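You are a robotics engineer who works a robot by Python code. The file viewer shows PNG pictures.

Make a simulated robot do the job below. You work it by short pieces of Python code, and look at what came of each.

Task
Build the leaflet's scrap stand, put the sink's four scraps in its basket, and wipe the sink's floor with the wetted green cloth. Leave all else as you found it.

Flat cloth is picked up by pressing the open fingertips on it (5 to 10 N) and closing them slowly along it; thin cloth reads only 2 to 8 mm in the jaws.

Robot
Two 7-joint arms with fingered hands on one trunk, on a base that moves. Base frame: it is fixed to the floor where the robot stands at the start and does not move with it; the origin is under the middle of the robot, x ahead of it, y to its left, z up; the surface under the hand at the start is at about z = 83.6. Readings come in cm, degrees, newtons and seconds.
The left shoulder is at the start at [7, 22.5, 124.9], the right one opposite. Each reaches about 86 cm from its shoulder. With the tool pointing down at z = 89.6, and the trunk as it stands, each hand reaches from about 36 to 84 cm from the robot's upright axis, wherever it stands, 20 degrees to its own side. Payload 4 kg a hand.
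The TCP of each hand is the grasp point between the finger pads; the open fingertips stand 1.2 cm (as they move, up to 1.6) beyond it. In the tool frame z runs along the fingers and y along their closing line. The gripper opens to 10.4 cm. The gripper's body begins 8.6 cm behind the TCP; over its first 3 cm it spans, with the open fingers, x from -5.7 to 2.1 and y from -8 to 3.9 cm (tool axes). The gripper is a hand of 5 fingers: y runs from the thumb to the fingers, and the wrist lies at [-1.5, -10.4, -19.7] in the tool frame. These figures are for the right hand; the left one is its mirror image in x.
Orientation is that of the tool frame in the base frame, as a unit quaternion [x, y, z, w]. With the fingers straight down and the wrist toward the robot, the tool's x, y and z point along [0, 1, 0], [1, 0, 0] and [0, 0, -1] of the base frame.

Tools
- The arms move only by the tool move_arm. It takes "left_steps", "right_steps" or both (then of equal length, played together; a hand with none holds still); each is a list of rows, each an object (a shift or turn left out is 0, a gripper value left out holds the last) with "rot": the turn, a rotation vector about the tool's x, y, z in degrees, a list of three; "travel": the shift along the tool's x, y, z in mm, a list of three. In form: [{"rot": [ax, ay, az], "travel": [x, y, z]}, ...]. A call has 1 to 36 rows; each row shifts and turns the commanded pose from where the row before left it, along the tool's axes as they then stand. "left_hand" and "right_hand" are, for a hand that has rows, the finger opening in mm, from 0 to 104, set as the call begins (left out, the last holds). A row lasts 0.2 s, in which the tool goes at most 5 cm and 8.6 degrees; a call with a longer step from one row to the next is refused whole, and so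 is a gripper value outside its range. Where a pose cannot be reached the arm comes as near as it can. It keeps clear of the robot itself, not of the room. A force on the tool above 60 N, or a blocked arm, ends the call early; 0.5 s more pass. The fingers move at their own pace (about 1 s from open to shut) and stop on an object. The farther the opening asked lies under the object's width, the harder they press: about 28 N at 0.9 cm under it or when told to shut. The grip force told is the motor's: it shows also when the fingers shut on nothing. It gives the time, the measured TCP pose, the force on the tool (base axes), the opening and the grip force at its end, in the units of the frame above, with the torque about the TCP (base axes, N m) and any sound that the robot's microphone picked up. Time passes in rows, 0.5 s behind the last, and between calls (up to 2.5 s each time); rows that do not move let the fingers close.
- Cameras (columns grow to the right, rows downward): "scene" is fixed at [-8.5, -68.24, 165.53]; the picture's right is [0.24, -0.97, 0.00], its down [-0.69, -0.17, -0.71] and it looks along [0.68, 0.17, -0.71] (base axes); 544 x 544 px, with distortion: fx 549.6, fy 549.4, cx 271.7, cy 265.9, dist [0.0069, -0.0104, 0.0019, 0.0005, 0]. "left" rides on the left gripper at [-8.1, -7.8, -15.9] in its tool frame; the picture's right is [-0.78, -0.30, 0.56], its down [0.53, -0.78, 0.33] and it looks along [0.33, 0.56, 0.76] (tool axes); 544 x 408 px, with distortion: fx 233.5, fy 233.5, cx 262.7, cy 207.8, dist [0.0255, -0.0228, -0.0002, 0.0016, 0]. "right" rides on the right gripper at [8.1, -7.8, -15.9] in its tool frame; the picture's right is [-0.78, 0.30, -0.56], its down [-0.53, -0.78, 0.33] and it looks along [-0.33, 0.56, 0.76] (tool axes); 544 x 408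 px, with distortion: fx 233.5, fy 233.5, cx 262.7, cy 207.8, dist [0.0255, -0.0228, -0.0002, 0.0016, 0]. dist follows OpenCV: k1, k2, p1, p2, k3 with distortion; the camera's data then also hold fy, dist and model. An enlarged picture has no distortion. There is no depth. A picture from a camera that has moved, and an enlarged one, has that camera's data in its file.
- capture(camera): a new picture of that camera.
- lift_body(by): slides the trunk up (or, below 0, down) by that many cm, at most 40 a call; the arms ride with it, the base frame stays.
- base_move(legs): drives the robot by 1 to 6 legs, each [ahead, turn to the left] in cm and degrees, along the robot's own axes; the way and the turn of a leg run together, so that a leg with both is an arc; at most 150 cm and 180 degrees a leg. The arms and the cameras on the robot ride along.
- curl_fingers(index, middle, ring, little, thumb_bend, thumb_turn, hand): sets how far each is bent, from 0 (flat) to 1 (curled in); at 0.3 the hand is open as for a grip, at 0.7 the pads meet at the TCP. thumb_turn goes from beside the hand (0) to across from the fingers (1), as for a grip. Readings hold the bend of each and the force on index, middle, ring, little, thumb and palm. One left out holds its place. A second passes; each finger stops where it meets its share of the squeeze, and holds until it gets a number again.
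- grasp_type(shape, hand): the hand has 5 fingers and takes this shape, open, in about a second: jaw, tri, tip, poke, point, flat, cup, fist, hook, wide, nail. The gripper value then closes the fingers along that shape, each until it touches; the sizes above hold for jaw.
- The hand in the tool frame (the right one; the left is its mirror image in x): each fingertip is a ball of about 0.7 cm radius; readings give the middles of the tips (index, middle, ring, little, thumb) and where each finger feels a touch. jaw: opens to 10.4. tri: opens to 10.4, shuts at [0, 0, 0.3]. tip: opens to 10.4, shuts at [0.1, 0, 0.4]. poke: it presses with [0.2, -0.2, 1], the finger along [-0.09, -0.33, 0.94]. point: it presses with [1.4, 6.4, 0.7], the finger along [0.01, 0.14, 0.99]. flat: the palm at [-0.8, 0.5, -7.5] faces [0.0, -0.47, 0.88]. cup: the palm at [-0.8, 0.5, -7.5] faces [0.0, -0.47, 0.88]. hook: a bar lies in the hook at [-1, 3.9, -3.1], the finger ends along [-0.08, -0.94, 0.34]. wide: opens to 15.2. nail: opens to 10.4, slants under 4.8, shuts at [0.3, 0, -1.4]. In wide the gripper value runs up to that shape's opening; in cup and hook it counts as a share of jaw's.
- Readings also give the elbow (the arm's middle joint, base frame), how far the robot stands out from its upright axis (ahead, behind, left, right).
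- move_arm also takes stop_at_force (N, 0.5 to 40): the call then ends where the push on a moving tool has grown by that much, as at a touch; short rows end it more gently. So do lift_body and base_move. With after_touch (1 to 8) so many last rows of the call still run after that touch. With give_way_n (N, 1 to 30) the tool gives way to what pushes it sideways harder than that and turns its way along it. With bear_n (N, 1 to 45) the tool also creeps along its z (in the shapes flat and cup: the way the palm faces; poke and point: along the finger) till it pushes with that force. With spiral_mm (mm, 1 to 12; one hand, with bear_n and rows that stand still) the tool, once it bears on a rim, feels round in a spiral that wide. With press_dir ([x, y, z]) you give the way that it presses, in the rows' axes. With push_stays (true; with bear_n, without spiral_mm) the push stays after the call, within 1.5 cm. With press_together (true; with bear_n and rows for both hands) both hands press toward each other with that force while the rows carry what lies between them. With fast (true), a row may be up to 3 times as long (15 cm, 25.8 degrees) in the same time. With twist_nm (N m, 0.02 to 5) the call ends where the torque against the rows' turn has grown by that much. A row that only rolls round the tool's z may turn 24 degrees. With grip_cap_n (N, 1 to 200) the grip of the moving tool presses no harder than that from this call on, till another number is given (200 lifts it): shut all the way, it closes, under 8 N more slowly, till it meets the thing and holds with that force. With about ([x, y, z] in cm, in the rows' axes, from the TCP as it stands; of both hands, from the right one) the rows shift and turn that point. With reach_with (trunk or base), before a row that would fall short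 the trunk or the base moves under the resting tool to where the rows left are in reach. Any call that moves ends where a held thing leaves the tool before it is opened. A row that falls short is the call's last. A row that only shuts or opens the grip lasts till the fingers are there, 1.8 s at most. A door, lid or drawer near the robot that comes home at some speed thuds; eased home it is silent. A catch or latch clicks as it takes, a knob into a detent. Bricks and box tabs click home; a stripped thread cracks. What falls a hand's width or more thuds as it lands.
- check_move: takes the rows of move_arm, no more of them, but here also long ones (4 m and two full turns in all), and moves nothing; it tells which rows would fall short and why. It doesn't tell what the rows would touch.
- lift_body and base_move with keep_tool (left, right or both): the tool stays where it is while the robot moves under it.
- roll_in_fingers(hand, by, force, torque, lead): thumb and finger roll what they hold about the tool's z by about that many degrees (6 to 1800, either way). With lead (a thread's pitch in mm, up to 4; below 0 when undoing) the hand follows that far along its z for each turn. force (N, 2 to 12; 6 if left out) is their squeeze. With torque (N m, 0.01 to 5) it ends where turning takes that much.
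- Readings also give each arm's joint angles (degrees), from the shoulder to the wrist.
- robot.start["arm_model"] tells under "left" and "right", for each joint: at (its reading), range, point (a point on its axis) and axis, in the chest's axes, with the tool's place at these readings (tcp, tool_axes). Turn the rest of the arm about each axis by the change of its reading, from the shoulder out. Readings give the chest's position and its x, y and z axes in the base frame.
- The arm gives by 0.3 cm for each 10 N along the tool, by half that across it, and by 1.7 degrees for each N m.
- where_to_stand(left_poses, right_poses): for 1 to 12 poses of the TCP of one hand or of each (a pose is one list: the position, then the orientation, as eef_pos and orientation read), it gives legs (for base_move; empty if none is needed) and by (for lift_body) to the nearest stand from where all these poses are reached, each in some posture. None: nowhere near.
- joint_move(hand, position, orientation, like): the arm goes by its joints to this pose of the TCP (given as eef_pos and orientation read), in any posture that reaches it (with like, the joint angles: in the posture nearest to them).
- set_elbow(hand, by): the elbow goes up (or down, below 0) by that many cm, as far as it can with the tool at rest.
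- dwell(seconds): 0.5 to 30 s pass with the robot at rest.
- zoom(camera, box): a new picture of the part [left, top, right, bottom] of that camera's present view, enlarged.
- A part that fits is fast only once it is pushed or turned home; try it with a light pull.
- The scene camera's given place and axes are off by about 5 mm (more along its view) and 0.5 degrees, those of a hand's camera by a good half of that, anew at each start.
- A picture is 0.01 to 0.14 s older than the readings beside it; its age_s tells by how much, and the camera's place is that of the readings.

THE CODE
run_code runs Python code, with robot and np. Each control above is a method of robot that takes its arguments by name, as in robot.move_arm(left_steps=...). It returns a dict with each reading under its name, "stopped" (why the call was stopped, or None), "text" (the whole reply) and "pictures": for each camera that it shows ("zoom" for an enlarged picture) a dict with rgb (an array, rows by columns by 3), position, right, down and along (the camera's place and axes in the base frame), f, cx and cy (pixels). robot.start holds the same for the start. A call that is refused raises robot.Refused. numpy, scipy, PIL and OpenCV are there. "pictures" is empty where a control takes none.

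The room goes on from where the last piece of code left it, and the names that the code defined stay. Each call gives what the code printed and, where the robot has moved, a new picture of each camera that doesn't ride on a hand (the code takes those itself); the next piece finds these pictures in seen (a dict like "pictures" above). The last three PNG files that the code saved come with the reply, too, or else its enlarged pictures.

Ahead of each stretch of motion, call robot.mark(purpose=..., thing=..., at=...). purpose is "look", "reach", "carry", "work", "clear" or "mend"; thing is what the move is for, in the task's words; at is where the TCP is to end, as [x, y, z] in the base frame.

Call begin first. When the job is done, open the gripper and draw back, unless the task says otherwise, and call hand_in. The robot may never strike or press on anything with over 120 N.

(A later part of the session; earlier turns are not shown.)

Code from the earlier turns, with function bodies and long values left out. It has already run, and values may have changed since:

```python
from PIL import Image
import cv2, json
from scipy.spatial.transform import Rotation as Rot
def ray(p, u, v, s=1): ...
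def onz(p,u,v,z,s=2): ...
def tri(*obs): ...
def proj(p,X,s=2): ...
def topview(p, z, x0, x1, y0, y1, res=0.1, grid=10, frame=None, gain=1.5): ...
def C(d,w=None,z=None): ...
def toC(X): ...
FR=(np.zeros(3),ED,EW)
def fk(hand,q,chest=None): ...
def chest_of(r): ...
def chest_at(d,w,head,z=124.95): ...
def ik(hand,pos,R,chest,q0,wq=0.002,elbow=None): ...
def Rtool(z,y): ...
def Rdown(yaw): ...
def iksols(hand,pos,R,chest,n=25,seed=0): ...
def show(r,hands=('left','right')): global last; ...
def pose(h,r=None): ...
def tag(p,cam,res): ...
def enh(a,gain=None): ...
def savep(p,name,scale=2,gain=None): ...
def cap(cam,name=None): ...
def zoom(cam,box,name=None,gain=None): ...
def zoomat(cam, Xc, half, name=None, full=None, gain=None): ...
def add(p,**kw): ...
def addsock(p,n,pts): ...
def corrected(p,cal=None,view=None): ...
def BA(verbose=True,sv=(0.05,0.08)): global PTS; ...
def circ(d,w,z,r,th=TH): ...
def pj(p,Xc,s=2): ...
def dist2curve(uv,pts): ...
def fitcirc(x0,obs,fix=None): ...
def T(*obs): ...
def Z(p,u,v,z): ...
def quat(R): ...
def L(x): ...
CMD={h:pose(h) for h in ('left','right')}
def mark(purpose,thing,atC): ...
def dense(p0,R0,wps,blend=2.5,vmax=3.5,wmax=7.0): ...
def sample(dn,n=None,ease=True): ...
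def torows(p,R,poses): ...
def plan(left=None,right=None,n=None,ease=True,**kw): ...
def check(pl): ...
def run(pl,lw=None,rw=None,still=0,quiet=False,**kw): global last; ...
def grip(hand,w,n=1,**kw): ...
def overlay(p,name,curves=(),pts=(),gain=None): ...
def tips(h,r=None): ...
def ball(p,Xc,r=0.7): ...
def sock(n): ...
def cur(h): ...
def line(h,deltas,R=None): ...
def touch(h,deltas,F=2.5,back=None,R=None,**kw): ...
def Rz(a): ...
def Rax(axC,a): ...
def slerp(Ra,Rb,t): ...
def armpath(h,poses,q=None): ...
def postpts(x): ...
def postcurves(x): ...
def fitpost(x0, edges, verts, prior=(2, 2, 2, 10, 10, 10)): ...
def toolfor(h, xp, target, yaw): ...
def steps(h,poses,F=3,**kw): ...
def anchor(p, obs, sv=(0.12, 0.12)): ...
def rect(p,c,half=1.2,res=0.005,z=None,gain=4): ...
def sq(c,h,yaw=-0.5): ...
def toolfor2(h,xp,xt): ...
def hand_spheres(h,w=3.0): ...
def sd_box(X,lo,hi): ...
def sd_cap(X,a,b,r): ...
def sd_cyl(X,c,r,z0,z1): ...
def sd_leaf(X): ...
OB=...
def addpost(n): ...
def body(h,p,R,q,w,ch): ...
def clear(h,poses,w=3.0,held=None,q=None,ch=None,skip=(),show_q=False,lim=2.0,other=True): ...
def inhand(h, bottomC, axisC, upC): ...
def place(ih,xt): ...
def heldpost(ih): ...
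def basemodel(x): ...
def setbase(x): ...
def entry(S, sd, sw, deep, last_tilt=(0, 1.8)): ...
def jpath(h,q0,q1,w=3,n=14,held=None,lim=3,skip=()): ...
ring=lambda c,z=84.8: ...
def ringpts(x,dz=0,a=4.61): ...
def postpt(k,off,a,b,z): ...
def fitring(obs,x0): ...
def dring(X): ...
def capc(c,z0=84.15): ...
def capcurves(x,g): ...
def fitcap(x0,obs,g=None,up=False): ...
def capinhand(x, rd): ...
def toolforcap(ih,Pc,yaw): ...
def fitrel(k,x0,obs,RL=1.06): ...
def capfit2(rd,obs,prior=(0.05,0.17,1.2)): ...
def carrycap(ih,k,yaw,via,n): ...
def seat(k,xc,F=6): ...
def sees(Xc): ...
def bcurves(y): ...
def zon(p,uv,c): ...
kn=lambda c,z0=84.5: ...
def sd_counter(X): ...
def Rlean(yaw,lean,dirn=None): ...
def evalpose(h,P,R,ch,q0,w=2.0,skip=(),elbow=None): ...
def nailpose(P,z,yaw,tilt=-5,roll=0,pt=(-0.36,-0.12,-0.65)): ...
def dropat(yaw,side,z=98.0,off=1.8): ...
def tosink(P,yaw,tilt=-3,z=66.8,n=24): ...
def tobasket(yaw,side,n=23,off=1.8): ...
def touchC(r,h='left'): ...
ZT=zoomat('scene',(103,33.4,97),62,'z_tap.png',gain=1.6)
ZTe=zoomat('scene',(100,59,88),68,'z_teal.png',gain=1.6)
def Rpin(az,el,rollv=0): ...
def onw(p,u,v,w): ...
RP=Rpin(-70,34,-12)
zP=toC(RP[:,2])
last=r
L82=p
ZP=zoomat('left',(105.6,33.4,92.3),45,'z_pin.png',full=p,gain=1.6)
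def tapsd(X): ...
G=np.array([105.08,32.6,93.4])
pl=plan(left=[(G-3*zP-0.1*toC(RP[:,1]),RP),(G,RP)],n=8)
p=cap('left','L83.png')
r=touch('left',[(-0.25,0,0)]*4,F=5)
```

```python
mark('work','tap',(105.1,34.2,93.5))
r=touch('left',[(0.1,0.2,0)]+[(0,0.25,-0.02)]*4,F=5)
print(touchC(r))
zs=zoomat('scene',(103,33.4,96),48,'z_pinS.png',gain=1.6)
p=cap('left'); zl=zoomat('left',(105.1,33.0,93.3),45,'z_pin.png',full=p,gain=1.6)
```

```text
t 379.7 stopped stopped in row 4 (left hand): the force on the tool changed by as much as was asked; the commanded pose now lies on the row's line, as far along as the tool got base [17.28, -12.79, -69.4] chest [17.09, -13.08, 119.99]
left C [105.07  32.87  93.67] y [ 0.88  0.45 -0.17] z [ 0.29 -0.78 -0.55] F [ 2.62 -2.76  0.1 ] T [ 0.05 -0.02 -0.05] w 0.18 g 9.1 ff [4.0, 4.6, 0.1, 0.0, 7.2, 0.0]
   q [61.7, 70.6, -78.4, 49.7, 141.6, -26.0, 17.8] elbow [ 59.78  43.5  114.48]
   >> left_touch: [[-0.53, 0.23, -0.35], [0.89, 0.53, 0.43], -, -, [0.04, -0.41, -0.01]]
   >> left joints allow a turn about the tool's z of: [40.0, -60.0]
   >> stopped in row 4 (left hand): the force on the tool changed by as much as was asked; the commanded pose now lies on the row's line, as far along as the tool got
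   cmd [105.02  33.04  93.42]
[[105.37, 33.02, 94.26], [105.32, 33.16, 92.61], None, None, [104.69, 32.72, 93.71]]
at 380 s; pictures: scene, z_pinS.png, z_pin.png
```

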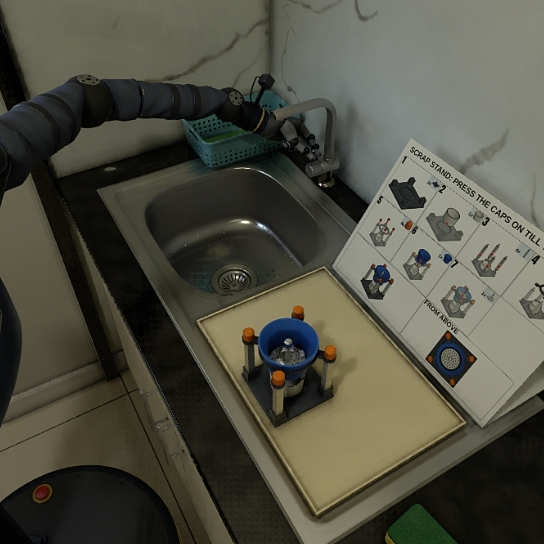

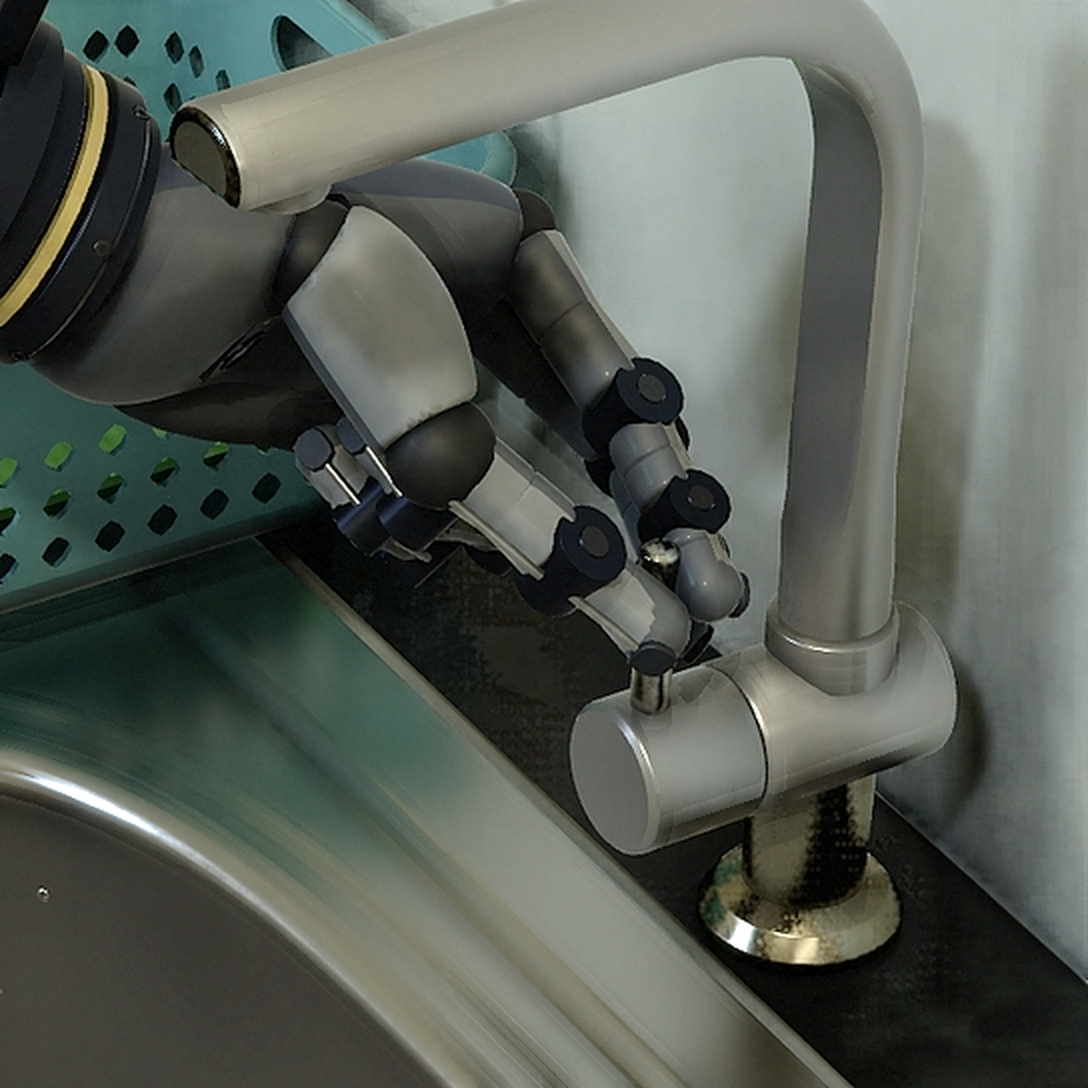

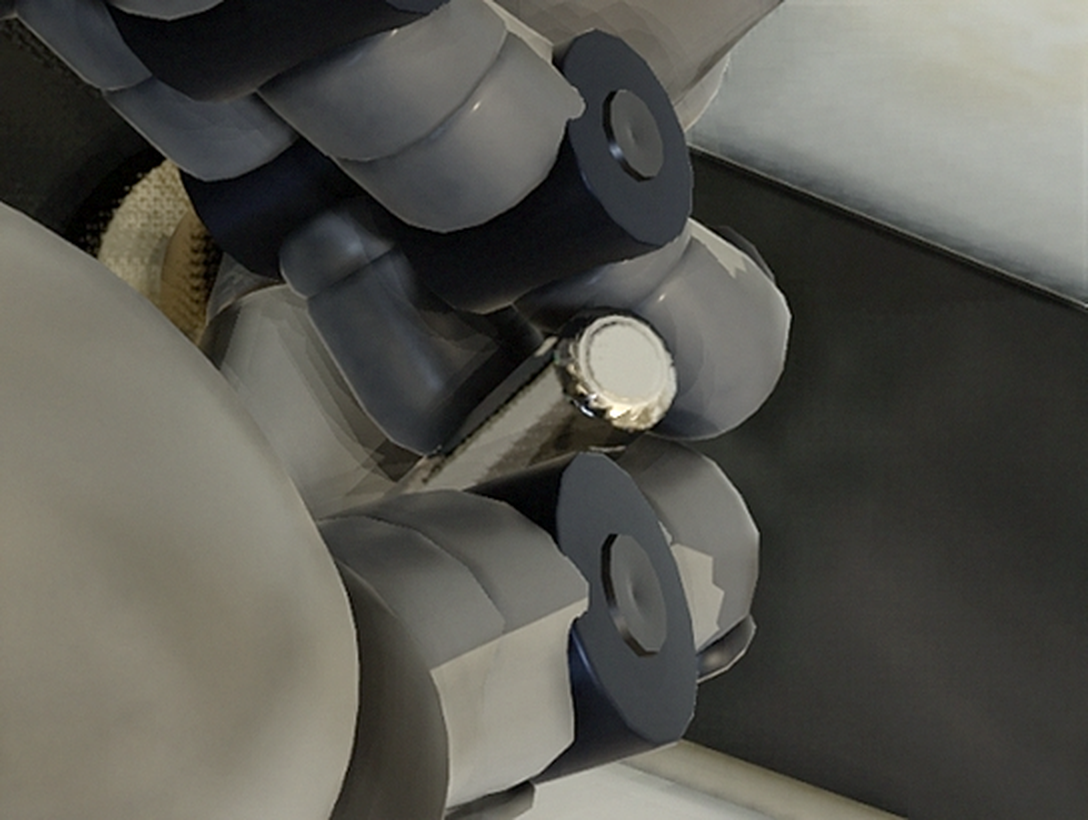

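```python
mark('work','tap',(105.1,31.8,93.5))
r=touch('left',[(0.08,-0.25,0)]+[(0,-0.25,-0.02)]*4,F=7.5)
print(touchC(r))
zs=zoomat('scene',(103,33.4,96),48,'z_pinS.png',gain=1.6)
p=cap('left'); zl=zoomat('left',(105.1,33.0,93.3),45,'z_pin.png',full=p,gain=1.6)
```

```text
t 381.3 stopped None base [17.28, -12.8, -69.5] chest [17.09, -13.02, 120.11]
left C [105.18  31.66  93.6 ] y [ 0.88  0.44 -0.17] z [ 0.29 -0.78 -0.55] F [ 2.33 -2.76 -0.1 ] T [-0.01 -0.04 -0.04] w 0.15 g 9.5 ff [0.3, 3.3, 0.1, 0.1, 0.0, 0.0]
   q [62.5, 70.5, -79.5, 51.7, 139.5, -24.2, 20.7] elbow [ 60.07  43.34 114.7 ]
   >> left_touch: [-, [1.2, 0.78, -0.08], -, -, -]
   >> left joints allow a turn about the tool's z of: [40.0, -60.0]
   cmd [105.1   31.79  93.34]
[None, [105.39, 32.59, 92.53], None, None, None]
at 382 s; pictures: scene, z_pinS.png, z_pin.png
```

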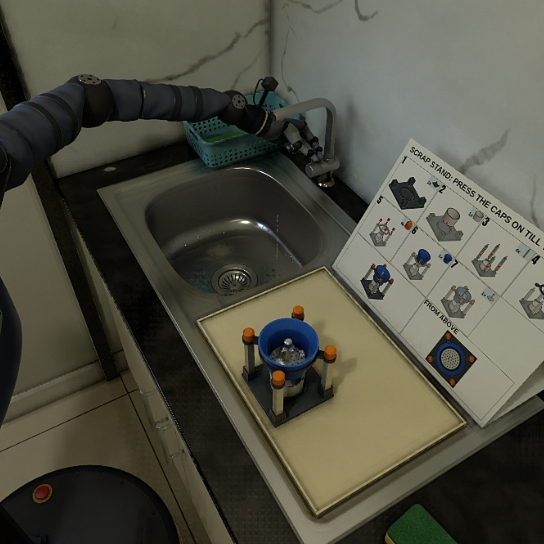

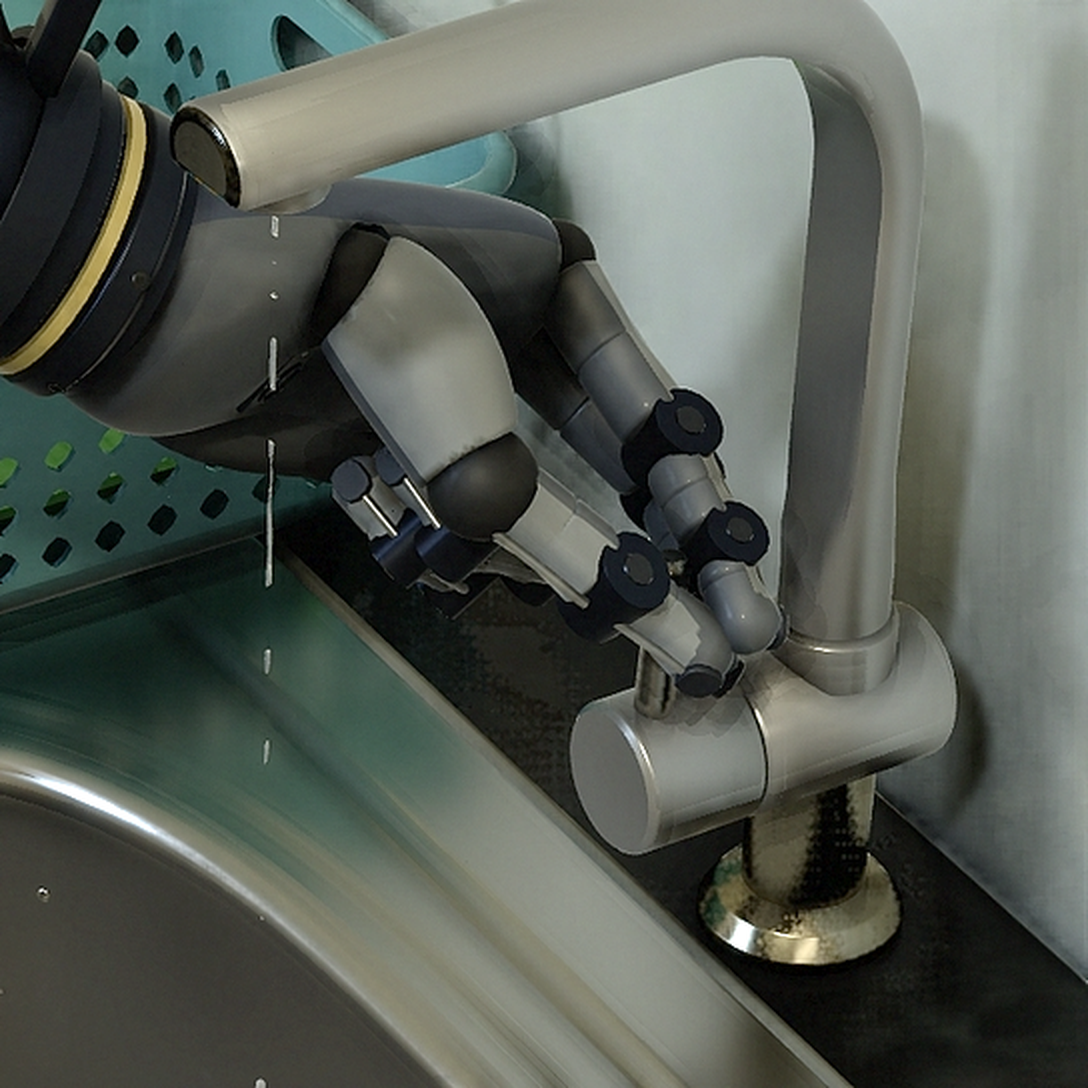

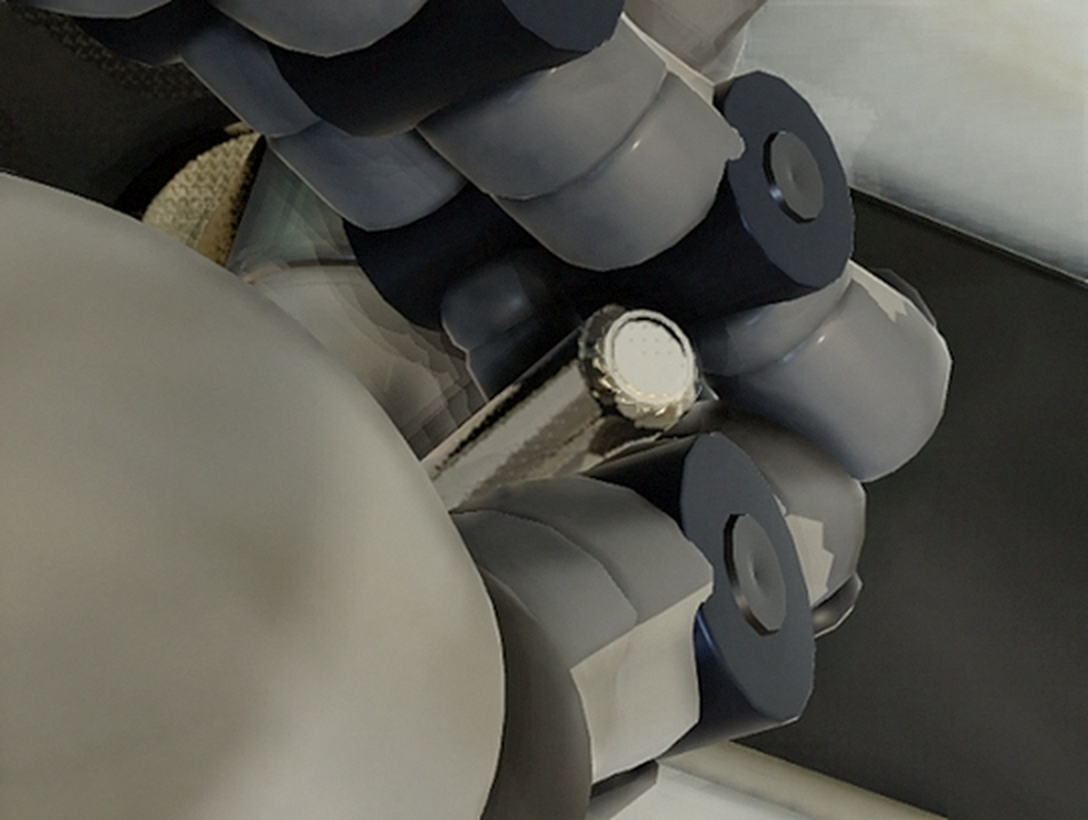

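```python
print('stream',[onw(zs,u,v,33.4).round(2) for u,v in [(275,220),(268,560),(261,1082)]])
mark('work','tap',(104.6,32.6,93.3))
r=run(line('left',[(0,0,0),(-0.1,0.6,0.05),(-0.25,1.0,0),(-0.25,0.9,0),(-0.05,0.3,0)]),lw=19)
print(touchC(r))
r=grip('left',0,n=2,grip_cap_n=12)
print(touchC(r),tips('left')[[0,1,4]])
p=cap('left'); zl=zoomat('left',(105.1,33.0,93.3),45,'z_pin.png',full=p,gain=1.6)
zs=zoomat('scene',(103,33.4,96),48,'z_pinS.png',gain=1.6)
```

```text
stream [array([ 96.04,  33.4 , 104.81]), array([96.  , 33.4 , 97.39]), array([96.03, 33.4 , 84.55])]
t 384.5 stopped None base [17.28, -12.79, -69.5] chest [17.11, -13.08, 120.08]
left C [104.43  34.71  93.69] y [ 0.88  0.45 -0.17] z [ 0.29 -0.78 -0.55] F [ 0.57 -0.85 -0.1 ] T [-0.04  0.03 -0.01] w 2.06 g 0.0 ff [0.0, 0.0, 0.1, 0.1, 0.0, 0.1]
   q [59.3, 71.8, -75.6, 49.0, 143.2, -27.6, 15.3] elbow [ 59.42  43.88 114.46]
   >> left joints allow a turn about the tool's z of: [40.0, -60.0]
   err [-0.02  0.12  0.3 ] [-0.11 -0.09  0.02] rows 5
[]
t 386.3 stopped None base [17.28, -12.79, -69.4] chest [17.12, -13.08, 120.08]
left C [104.45  34.68  93.68] y [ 0.88  0.45 -0.17] z [ 0.29 -0.78 -0.55] F [ 0.49 -0.78 -0.5 ] T [-0.03 -0.01 -0.05] w 0.0 g 12.5 ff [0.0, 0.1, 0.1, 0.0, 0.0, 0.0]
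   q [59.3, 71.8, -75.6, 49.0, 143.1, -27.6, 15.3] elbow [ 59.42  43.88 114.46]
   >> left joints allow a turn about the tool's z of: [40.0, -60.0]
   err [-0.    0.09  0.29] [-0.11 -0.09  0.02] rows 2
[] [[105.13  34.07  94.1 ]
 [104.3   34.92  92.71]
 [104.07  34.35  93.56]]
at 387 s; pictures: scene, z_pin.png, z_pinS.png
```

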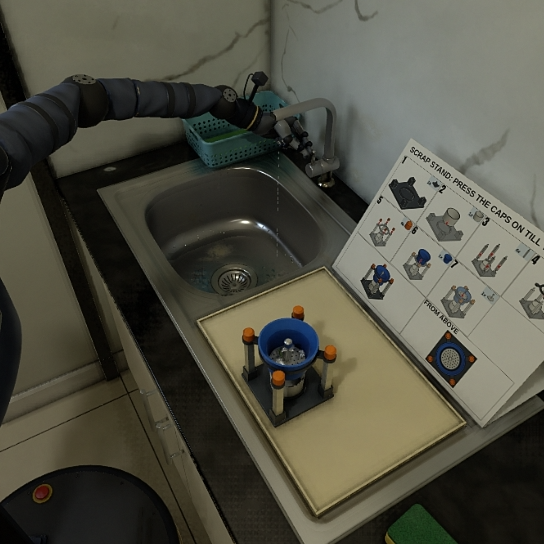

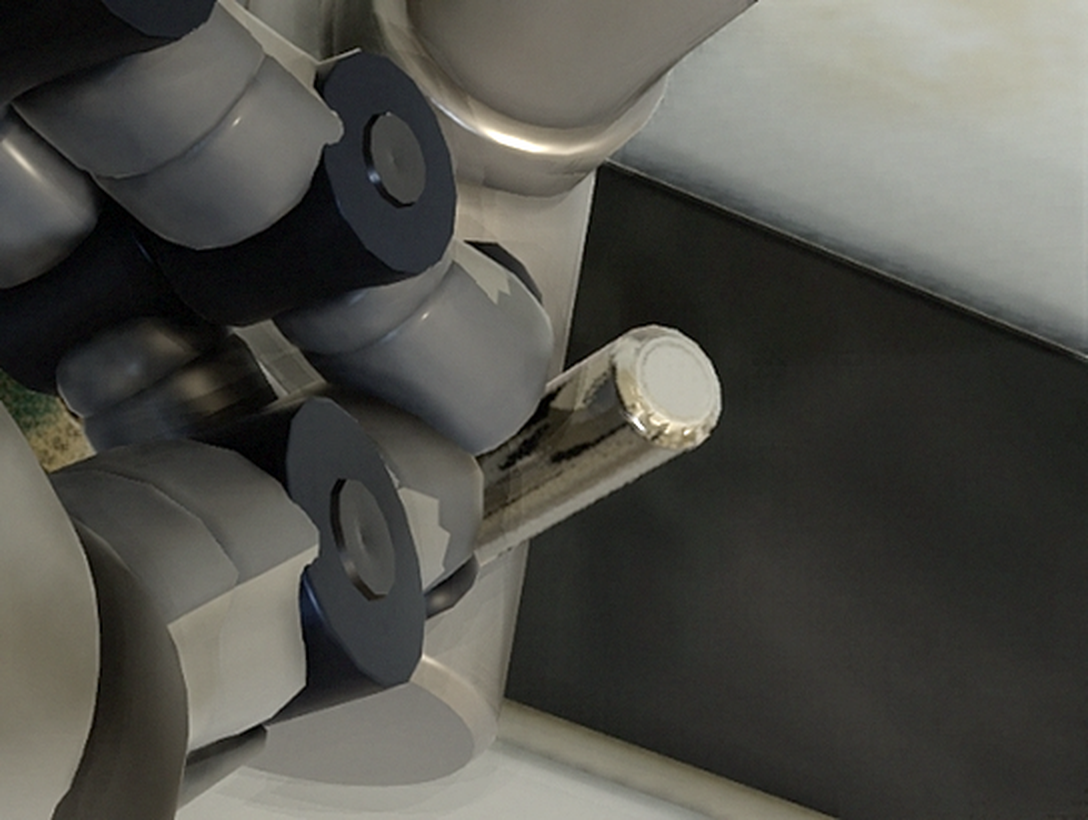

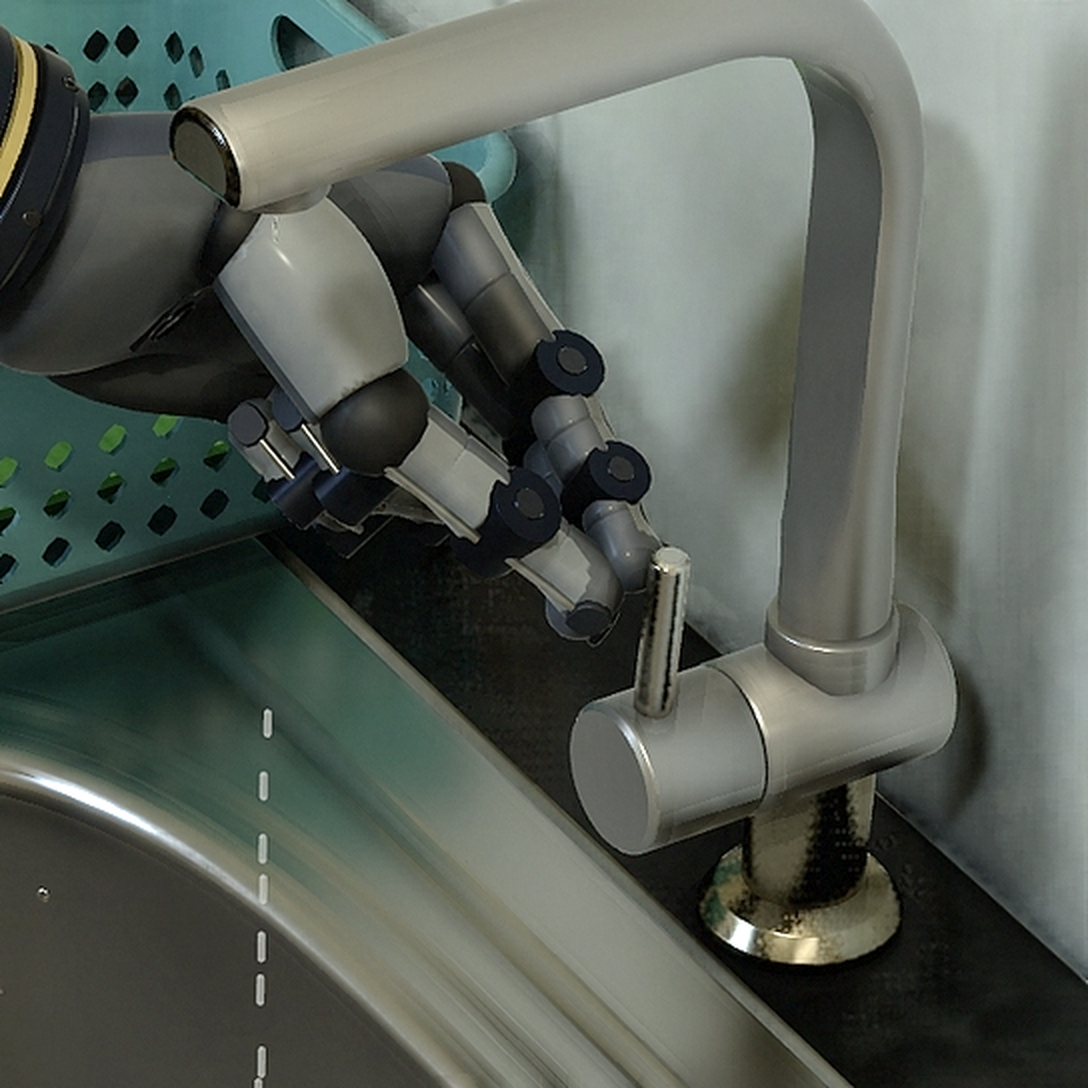

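```python
r=touch('left',[(0.25,-0.2,-0.05),(0.05,-0.3,-0.05),(0,-0.3,-0.05),(0,-0.3,-0.08),(0,-0.3,-0.08)],F=20)
print(touchC(r))
zs=zoomat('scene',(103,33.4,96),48,'z_pinS.png',gain=1.6)
zs2=zoomat('scene',(93,33.4,75),60,'z_streamS.png',gain=1.6)
```

```text
t 391.0 stopped None base [17.28, -12.79, -69.4] chest [17.12, -13.06, 120.08]
left C [104.62  33.28  93.43] y [ 0.88  0.45 -0.17] z [ 0.29 -0.78 -0.55] F [-0.49  0.64  1.1 ] T [-0.04  0.02 -0.01] w 0.0 g 5.2 ff [0.0, 0.0, 0.1, 0.0, 0.0, 0.0]
   q [59.9, 71.1, -76.5, 50.2, 141.5, -26.0, 17.4] elbow [ 59.59  43.71 114.24]
   >> left joints allow a turn about the tool's z of: [40.0, -60.0]
   cmd [104.75  33.19  93.08]
[]
at 392 s; pictures: scene, z_pinS.png, z_streamS.png
```

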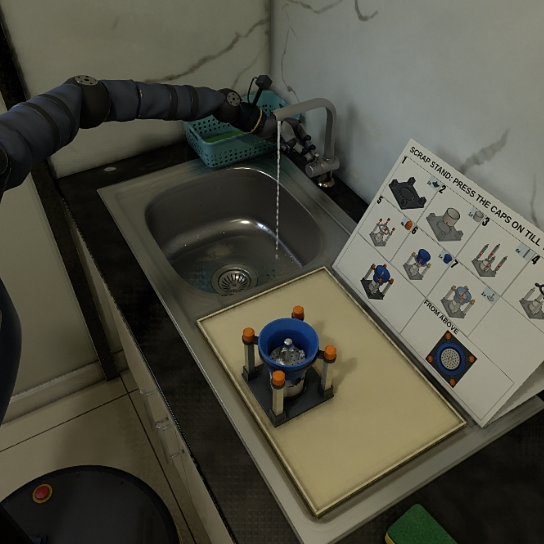

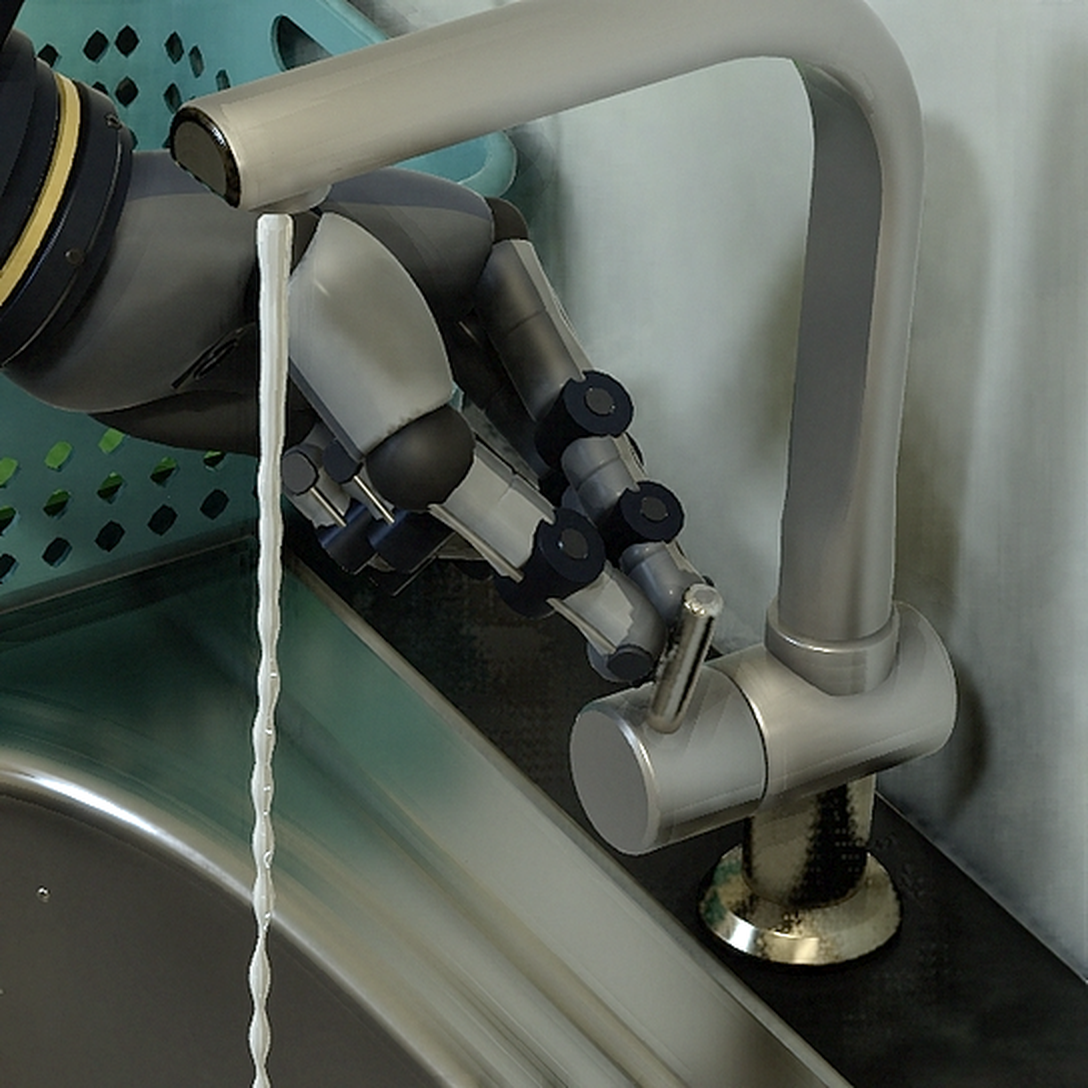

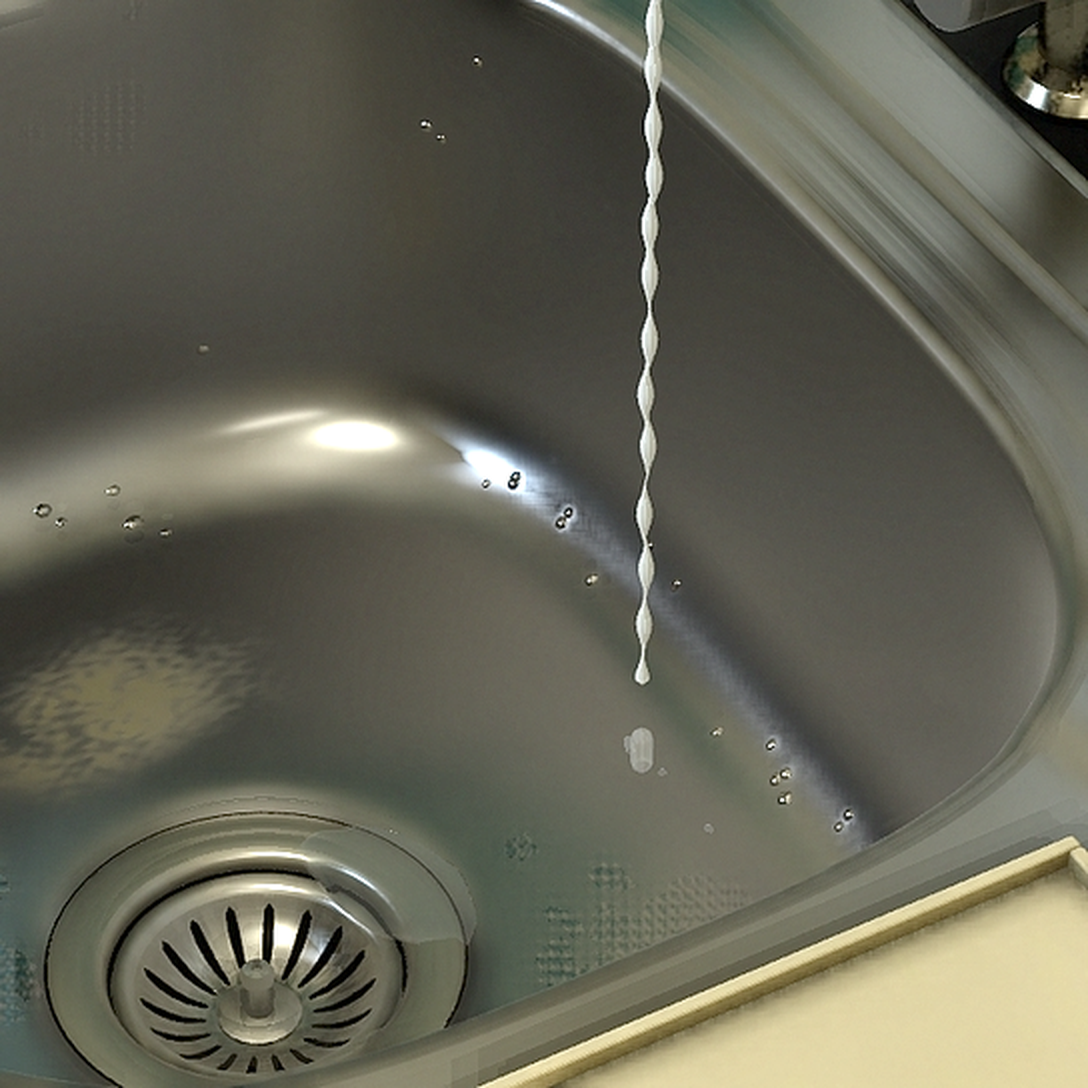

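```python
ch=chest_of(last); print(last['chest position'])
# teal basket corners from the scene picture (rim z ~92)
for z in (91.5,92,92.5): print(z,[Z(ZTe,u,v,z).round(1).tolist() for u,v in [(85,405),(300,632),(1025,410),(770,210)]])
print('rim near-right', T((ZTe,1027,408),(L82,333,305)))
print('floor', [Z(ZTe,u,v,84.4).round(1).tolist() for u,v in [(250,560),(760,422)]])
for d_,w_ in [(95.5,59),(97,59),(99,59)]:
  for yaw in (0,12,25):
    for ro in (0,8,14):
        R=Rdown(yaw)@Rot.from_rotvec(np.radians([0,ro,0])).as_matrix()
        q,ep,er=ik('left',C(d_,w_,85.6),R,ch,np.array([50,70,-70,40,30,-50,90.]),wq=0.003,elbow=112)
        print(d_,yaw,ro,toC(R[:,2]).round(2),q.round(0),round(ep,1),round(er,1))
```

```text
[17.12, -13.06, 120.08]
91.5 [[87.5, 68.0, 91.5], [87.6, 52.4, 91.5], [113.8, 52.3, 91.5], [113.4, 68.1, 91.5]]
92 [[87.1, 67.2, 92.0], [87.3, 51.7, 92.0], [113.3, 51.6, 92.0], [112.9, 67.3, 92.0]]
92.5 [[86.8, 66.4, 92.5], [87.0, 51.0, 92.5], [112.8, 50.9, 92.5], [112.4, 66.5, 92.5]]
rim near-right (array([112.27,  50.18,  92.91]), [0.21, 0.21])
floor [[92.5, 67.5, 84.4], [112.1, 66.6, 84.4]]
95.5 0 0 [ 0.  0. -1.] [ 52.  63. -23.  10.  82. -51. -47.] 0.1 0.2
95.5 0 8 [-0.    0.14 -0.99] [ 38.  71. -37.  33.  90. -42. -28.] 0.0 0.0
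95.5 0 14 [-0.    0.24 -0.97] [ 35.  74. -41.  41.  82. -37. -17.] 0.0 0.0
95.5 12 0 [ 0.  0. -1.] [ 39.  71. -38.  30.  89. -43. -15.] 0.0 0.0
95.5 12 8 [-0.03  0.14 -0.99] [ 38.  73. -43.  39.  78. -40.  -2.] 0.0 0.0
95.5 12 14 [-0.05  0.24 -0.97] [ 39.  74. -48.  43.  68. -40.   7.] 0.0 0.0
95.5 25 0 [ 0.  0. -1.] [ 38.  73. -43.  38.  77. -41.  14.] 0.0 0.0
95.5 25 8 [-0.06  0.13 -0.99] [ 42.  73. -49.  41.  65. -43.  22.] 0.0 0.0
95.5 25 14 [-0.1   0.22 -0.97] [ 45.  72. -53.  42.  57. -46.  26.] 0.0 0.0
97 0 0 [ 0.  0. -1.] [ 56.  62. -30.   8.  86. -49. -48.] 0.7 1.8
97 0 8 [-0.    0.14 -0.99] [ 48.  65. -36.  20.  85. -44. -36.] 0.0 0.0
97 0 14 [-0.    0.24 -0.97] [ 43.  70. -45.  32.  83. -39. -23.] 0.0 0.0
97 12 0 [ 0.  0. -1.] [ 51.  64. -33.  15.  81. -45. -25.] 0.0 0.1
97 12 8 [-0.03  0.14 -0.99] [ 46.  69. -47.  30.  78. -41.  -8.] 0.0 0.0
97 12 14 [-0.05  0.24 -0.97] [ 47.  70. -52.  35.  70. -40.   1.] 0.0 0.0
97 25 0 [ 0.  0. -1.] [ 46.  69. -47.  29.  77. -41.   7.] 0.0 0.0
97 25 8 [-0.06  0.13 -0.99] [ 49.  69. -53.  33.  66. -43.  16.] 0.0 0.0
97 25 14 [-0.1   0.22 -0.97] [ 52.  68. -57.  34.  59. -45.  21.] 0.0 0.0
99 0 0 [ 0.  0. -1.] [ 58.  62. -41.   7.  95. -45. -46.] 1.5 3.9
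99 0 8 [-0.    0.14 -0.99] [ 59.  60. -37.   8.  82. -43. -44.] 0.7 1.7
99 0 14 [-0.    0.24 -0.97] [ 57.  60. -36.  11.  74. -41. -40.] 0.1 0.2
99 12 0 [ 0.  0. -1.] [ 59.  60. -37.   7.  81. -42. -29.] 0.8 2.0
99 12 8 [-0.03  0.14 -0.99] [ 60.  59. -38.   8.  69. -41. -24.] 0.2 0.5
99 12 14 [-0.05  0.24 -0.97] [ 56.  62. -50.  19.  69. -40. -11.] 0.0 0.0
99 25 0 [ 0.  0. -1.] [ 60.  59. -39.   8.  68. -41.  -8.] 0.3 0.6
99 25 8 [-0.06  0.13 -0.99] [ 61.  58. -47.  11.  62. -41.   0.] 0.1 0.1
99 25 14 [-0.1   0.22 -0.97] [ 61.  58. -54.  15.  57. -42.   8.] 0.0 0.1
at 392 s; pictures: none, as the robot has not moved
```

```python
def tealsd(X):
    z=np.clip((92.6-X[:,2])/8.4,0,1); sh=0.3+1.3*z
    q=np.abs(X[:,:2]-[99.6,58.7])-np.stack([12.9-sh-2.5,8.4-sh-2.5],1); rr=np.linalg.norm(np.maximum(q,0),axis=1)+np.minimum(q.max(1),0)-2.5
    return np.hypot(np.maximum(np.abs(rr)-0.4,0),np.maximum(X[:,2]-92.8,0))
OB['teal']=tealsd
RC=Rdown(8)@Rot.from_rotvec(np.radians([0,7,0])).as_matrix(); HOV=np.array([96.3,59.0,91.0])
p0,R0=CMD['left']; s_=toC(p0)
pl=plan(left=[(s_-5*zP,R0),((100.5,46,98.5),slerp(R0,RC,0.3)),((97.3,55.5,97),slerp(R0,RC,0.8)),((96.4,58.6,94),slerp(R0,RC,0.97)),(HOV,RC)],n=18)
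check(pl); q=clear('left',pl['left'],w=6.4,show_q=2,lim=3)
print(max(np.linalg.norm(x['rot']) for x in torows(*CMD['left'],pl['left'])))
clear('left',[(C(96.3,59,z),RC) for z in (89,87,85.5)],w=6.4,q=q,lim=3,show_q=1)
```

```text
every row is in reach
left fingertips at the last pose, as now bent (base frame): [[109.3, -27.1, 90.8], [110.4, -25.7, 91.0], [110.3, -24.6, 97.6], [110.9, -23.7, 98.3], [109.3, -26.0, 91.1]]
0 [104.5  33.8  93.5] [ 60.  72. -76.  50. 142. -26.  17.] 0.0 0.0 elb [ 60.  44. 114.]
2 [103.2  37.7  96. ] [ 61.  76. -76.  50. 141. -31.  16.] 0.0 0.0 elb [ 58.  46. 116.]
4 [101.7  42.1  97.3] [ 66.  78. -77.  48. 132. -39.  14.] 0.0 0.0 elb [ 58.  46. 117.]
6 [100.4  46.2  98.4] [ 71.  79. -78.  44. 123. -45.  10.] 0.0 0.0 elb [ 57.  46. 118.]
8 [99.4 49.1 98. ] [ 74.  79. -79.  42. 115. -48.   6.] 0.0 0.0 elb [ 57.  46. 118.]
10 [98.5 52.  97.6] [ 76.  80. -80.  41. 108. -50.   1.] 0.0 0.0 elb [ 57.  46. 118.]
12 [97.5 54.8 97.1] [ 77.  80. -81.  41. 101. -49.  -3.] 0.0 0.0 elb [ 57.  47. 119.]
14 [96.7 57.5 95. ] [ 76.  80. -84.  41.  97. -46.  -7.] 0.0 0.0 elb [ 57.  47. 118.]
16 [96.3 58.9 91.6] [ 71.  79. -86.  39.  98. -41. -10.] 0.0 0.0 elb [ 57.  46. 117.]
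17 [96.3 59.  91. ] [ 70.  79. -86.  39.  99. -40. -10.] 0.0 0.0 elb [ 58.  46. 117.]
clearances<3: {('tap', 'tip'): (-0.1, 0), ('tap', 'fing'): (1.2, 0), ('stream', 'thumb'): (1.7, 0)}
5.012234600826014
0 [96.3 59.  89. ] [ 67.  77. -86.  37. 102. -37. -12.] 0.0 0.0 elb [ 58.  46. 116.]
1 [96.3 59.  87. ] [ 63.  75. -85.  34. 106. -35. -15.] 0.0 0.0 elb [ 59.  45. 116.]
2 [96.3 59.  85.5] [ 61.  73. -84.  31. 109. -34. -17.] 0.0 0.0 elb [ 59.  44. 115.]
clearances<3: {('teal', 'thumb'): (2.0, 2), ('teal', 'little'): (1.8, 2), ('counter', 'tip'): (0.2, 2), ('counter', 'fing'): (1.7, 2), ('counter', 'thumb'): (2.0, 2), ('teal', 'palm'): (2.7, 2), ('teal', 'flange'): (2.8, 2)}
at 392 s; pictures: scene
```

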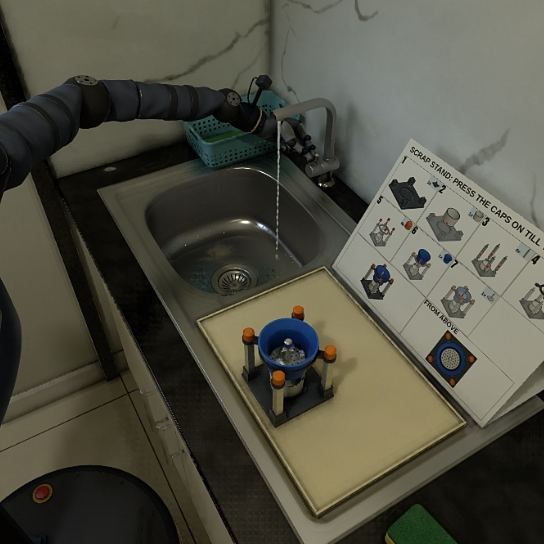

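```python
mark('reach','green cloth',(96.3,59.0,85.6))
r=run(pl,lw=64)
p=cap('left','L84.png'); L84=p
im=topview(corrected(L84),84.5,84,114,48,70,0.03,5,FR,1.6)
for t in tips('left')[[0,1,4]]:
    cv2.circle(im,(int((70-t[1])/0.03),int((114-t[0])/0.03)),23,(255,0,0),1)
Image.fromarray(im).save('top_cloth.png')
zs=zoomat('scene',(100,59,88),68,'z_teal2.png',gain=1.6)
print(r['left_fingertips'])
```

```text
t 395.9 stopped None base [17.28, -12.79, -69.4] chest [17.05, -12.96, 120.16]
left C [96.31 58.82 91.27] y [ 0.99  0.14 -0.  ] z [-0.02  0.12 -0.99] F [0.21 0.21 0.4 ] T [ 0.05  0.04 -0.03] w 6.52 g 0.1 ff [0.0, 0.1, 0.0, 0.0, 0.0, 0.1]
   q [70.5, 78.7, -86.2, 39.5, 98.3, -39.8, -9.6] elbow [ 57.48  46.36 117.5 ]
   >> left joints allow a turn about the tool's z of: [10.0, -80.0]
   err [ 0.01 -0.18  0.27] [ 0.07  0.07 -0.02] rows 18
[[-0.9, 3.87, 0.39], [0.92, 3.87, 0.45], [2.52, -0.64, -5.48], [3.59, -0.77, -6.3], [-0.03, -4.0, 0.32]]
at 396 s; pictures: scene, L84.png, top_cloth.png, z_teal2.png
```

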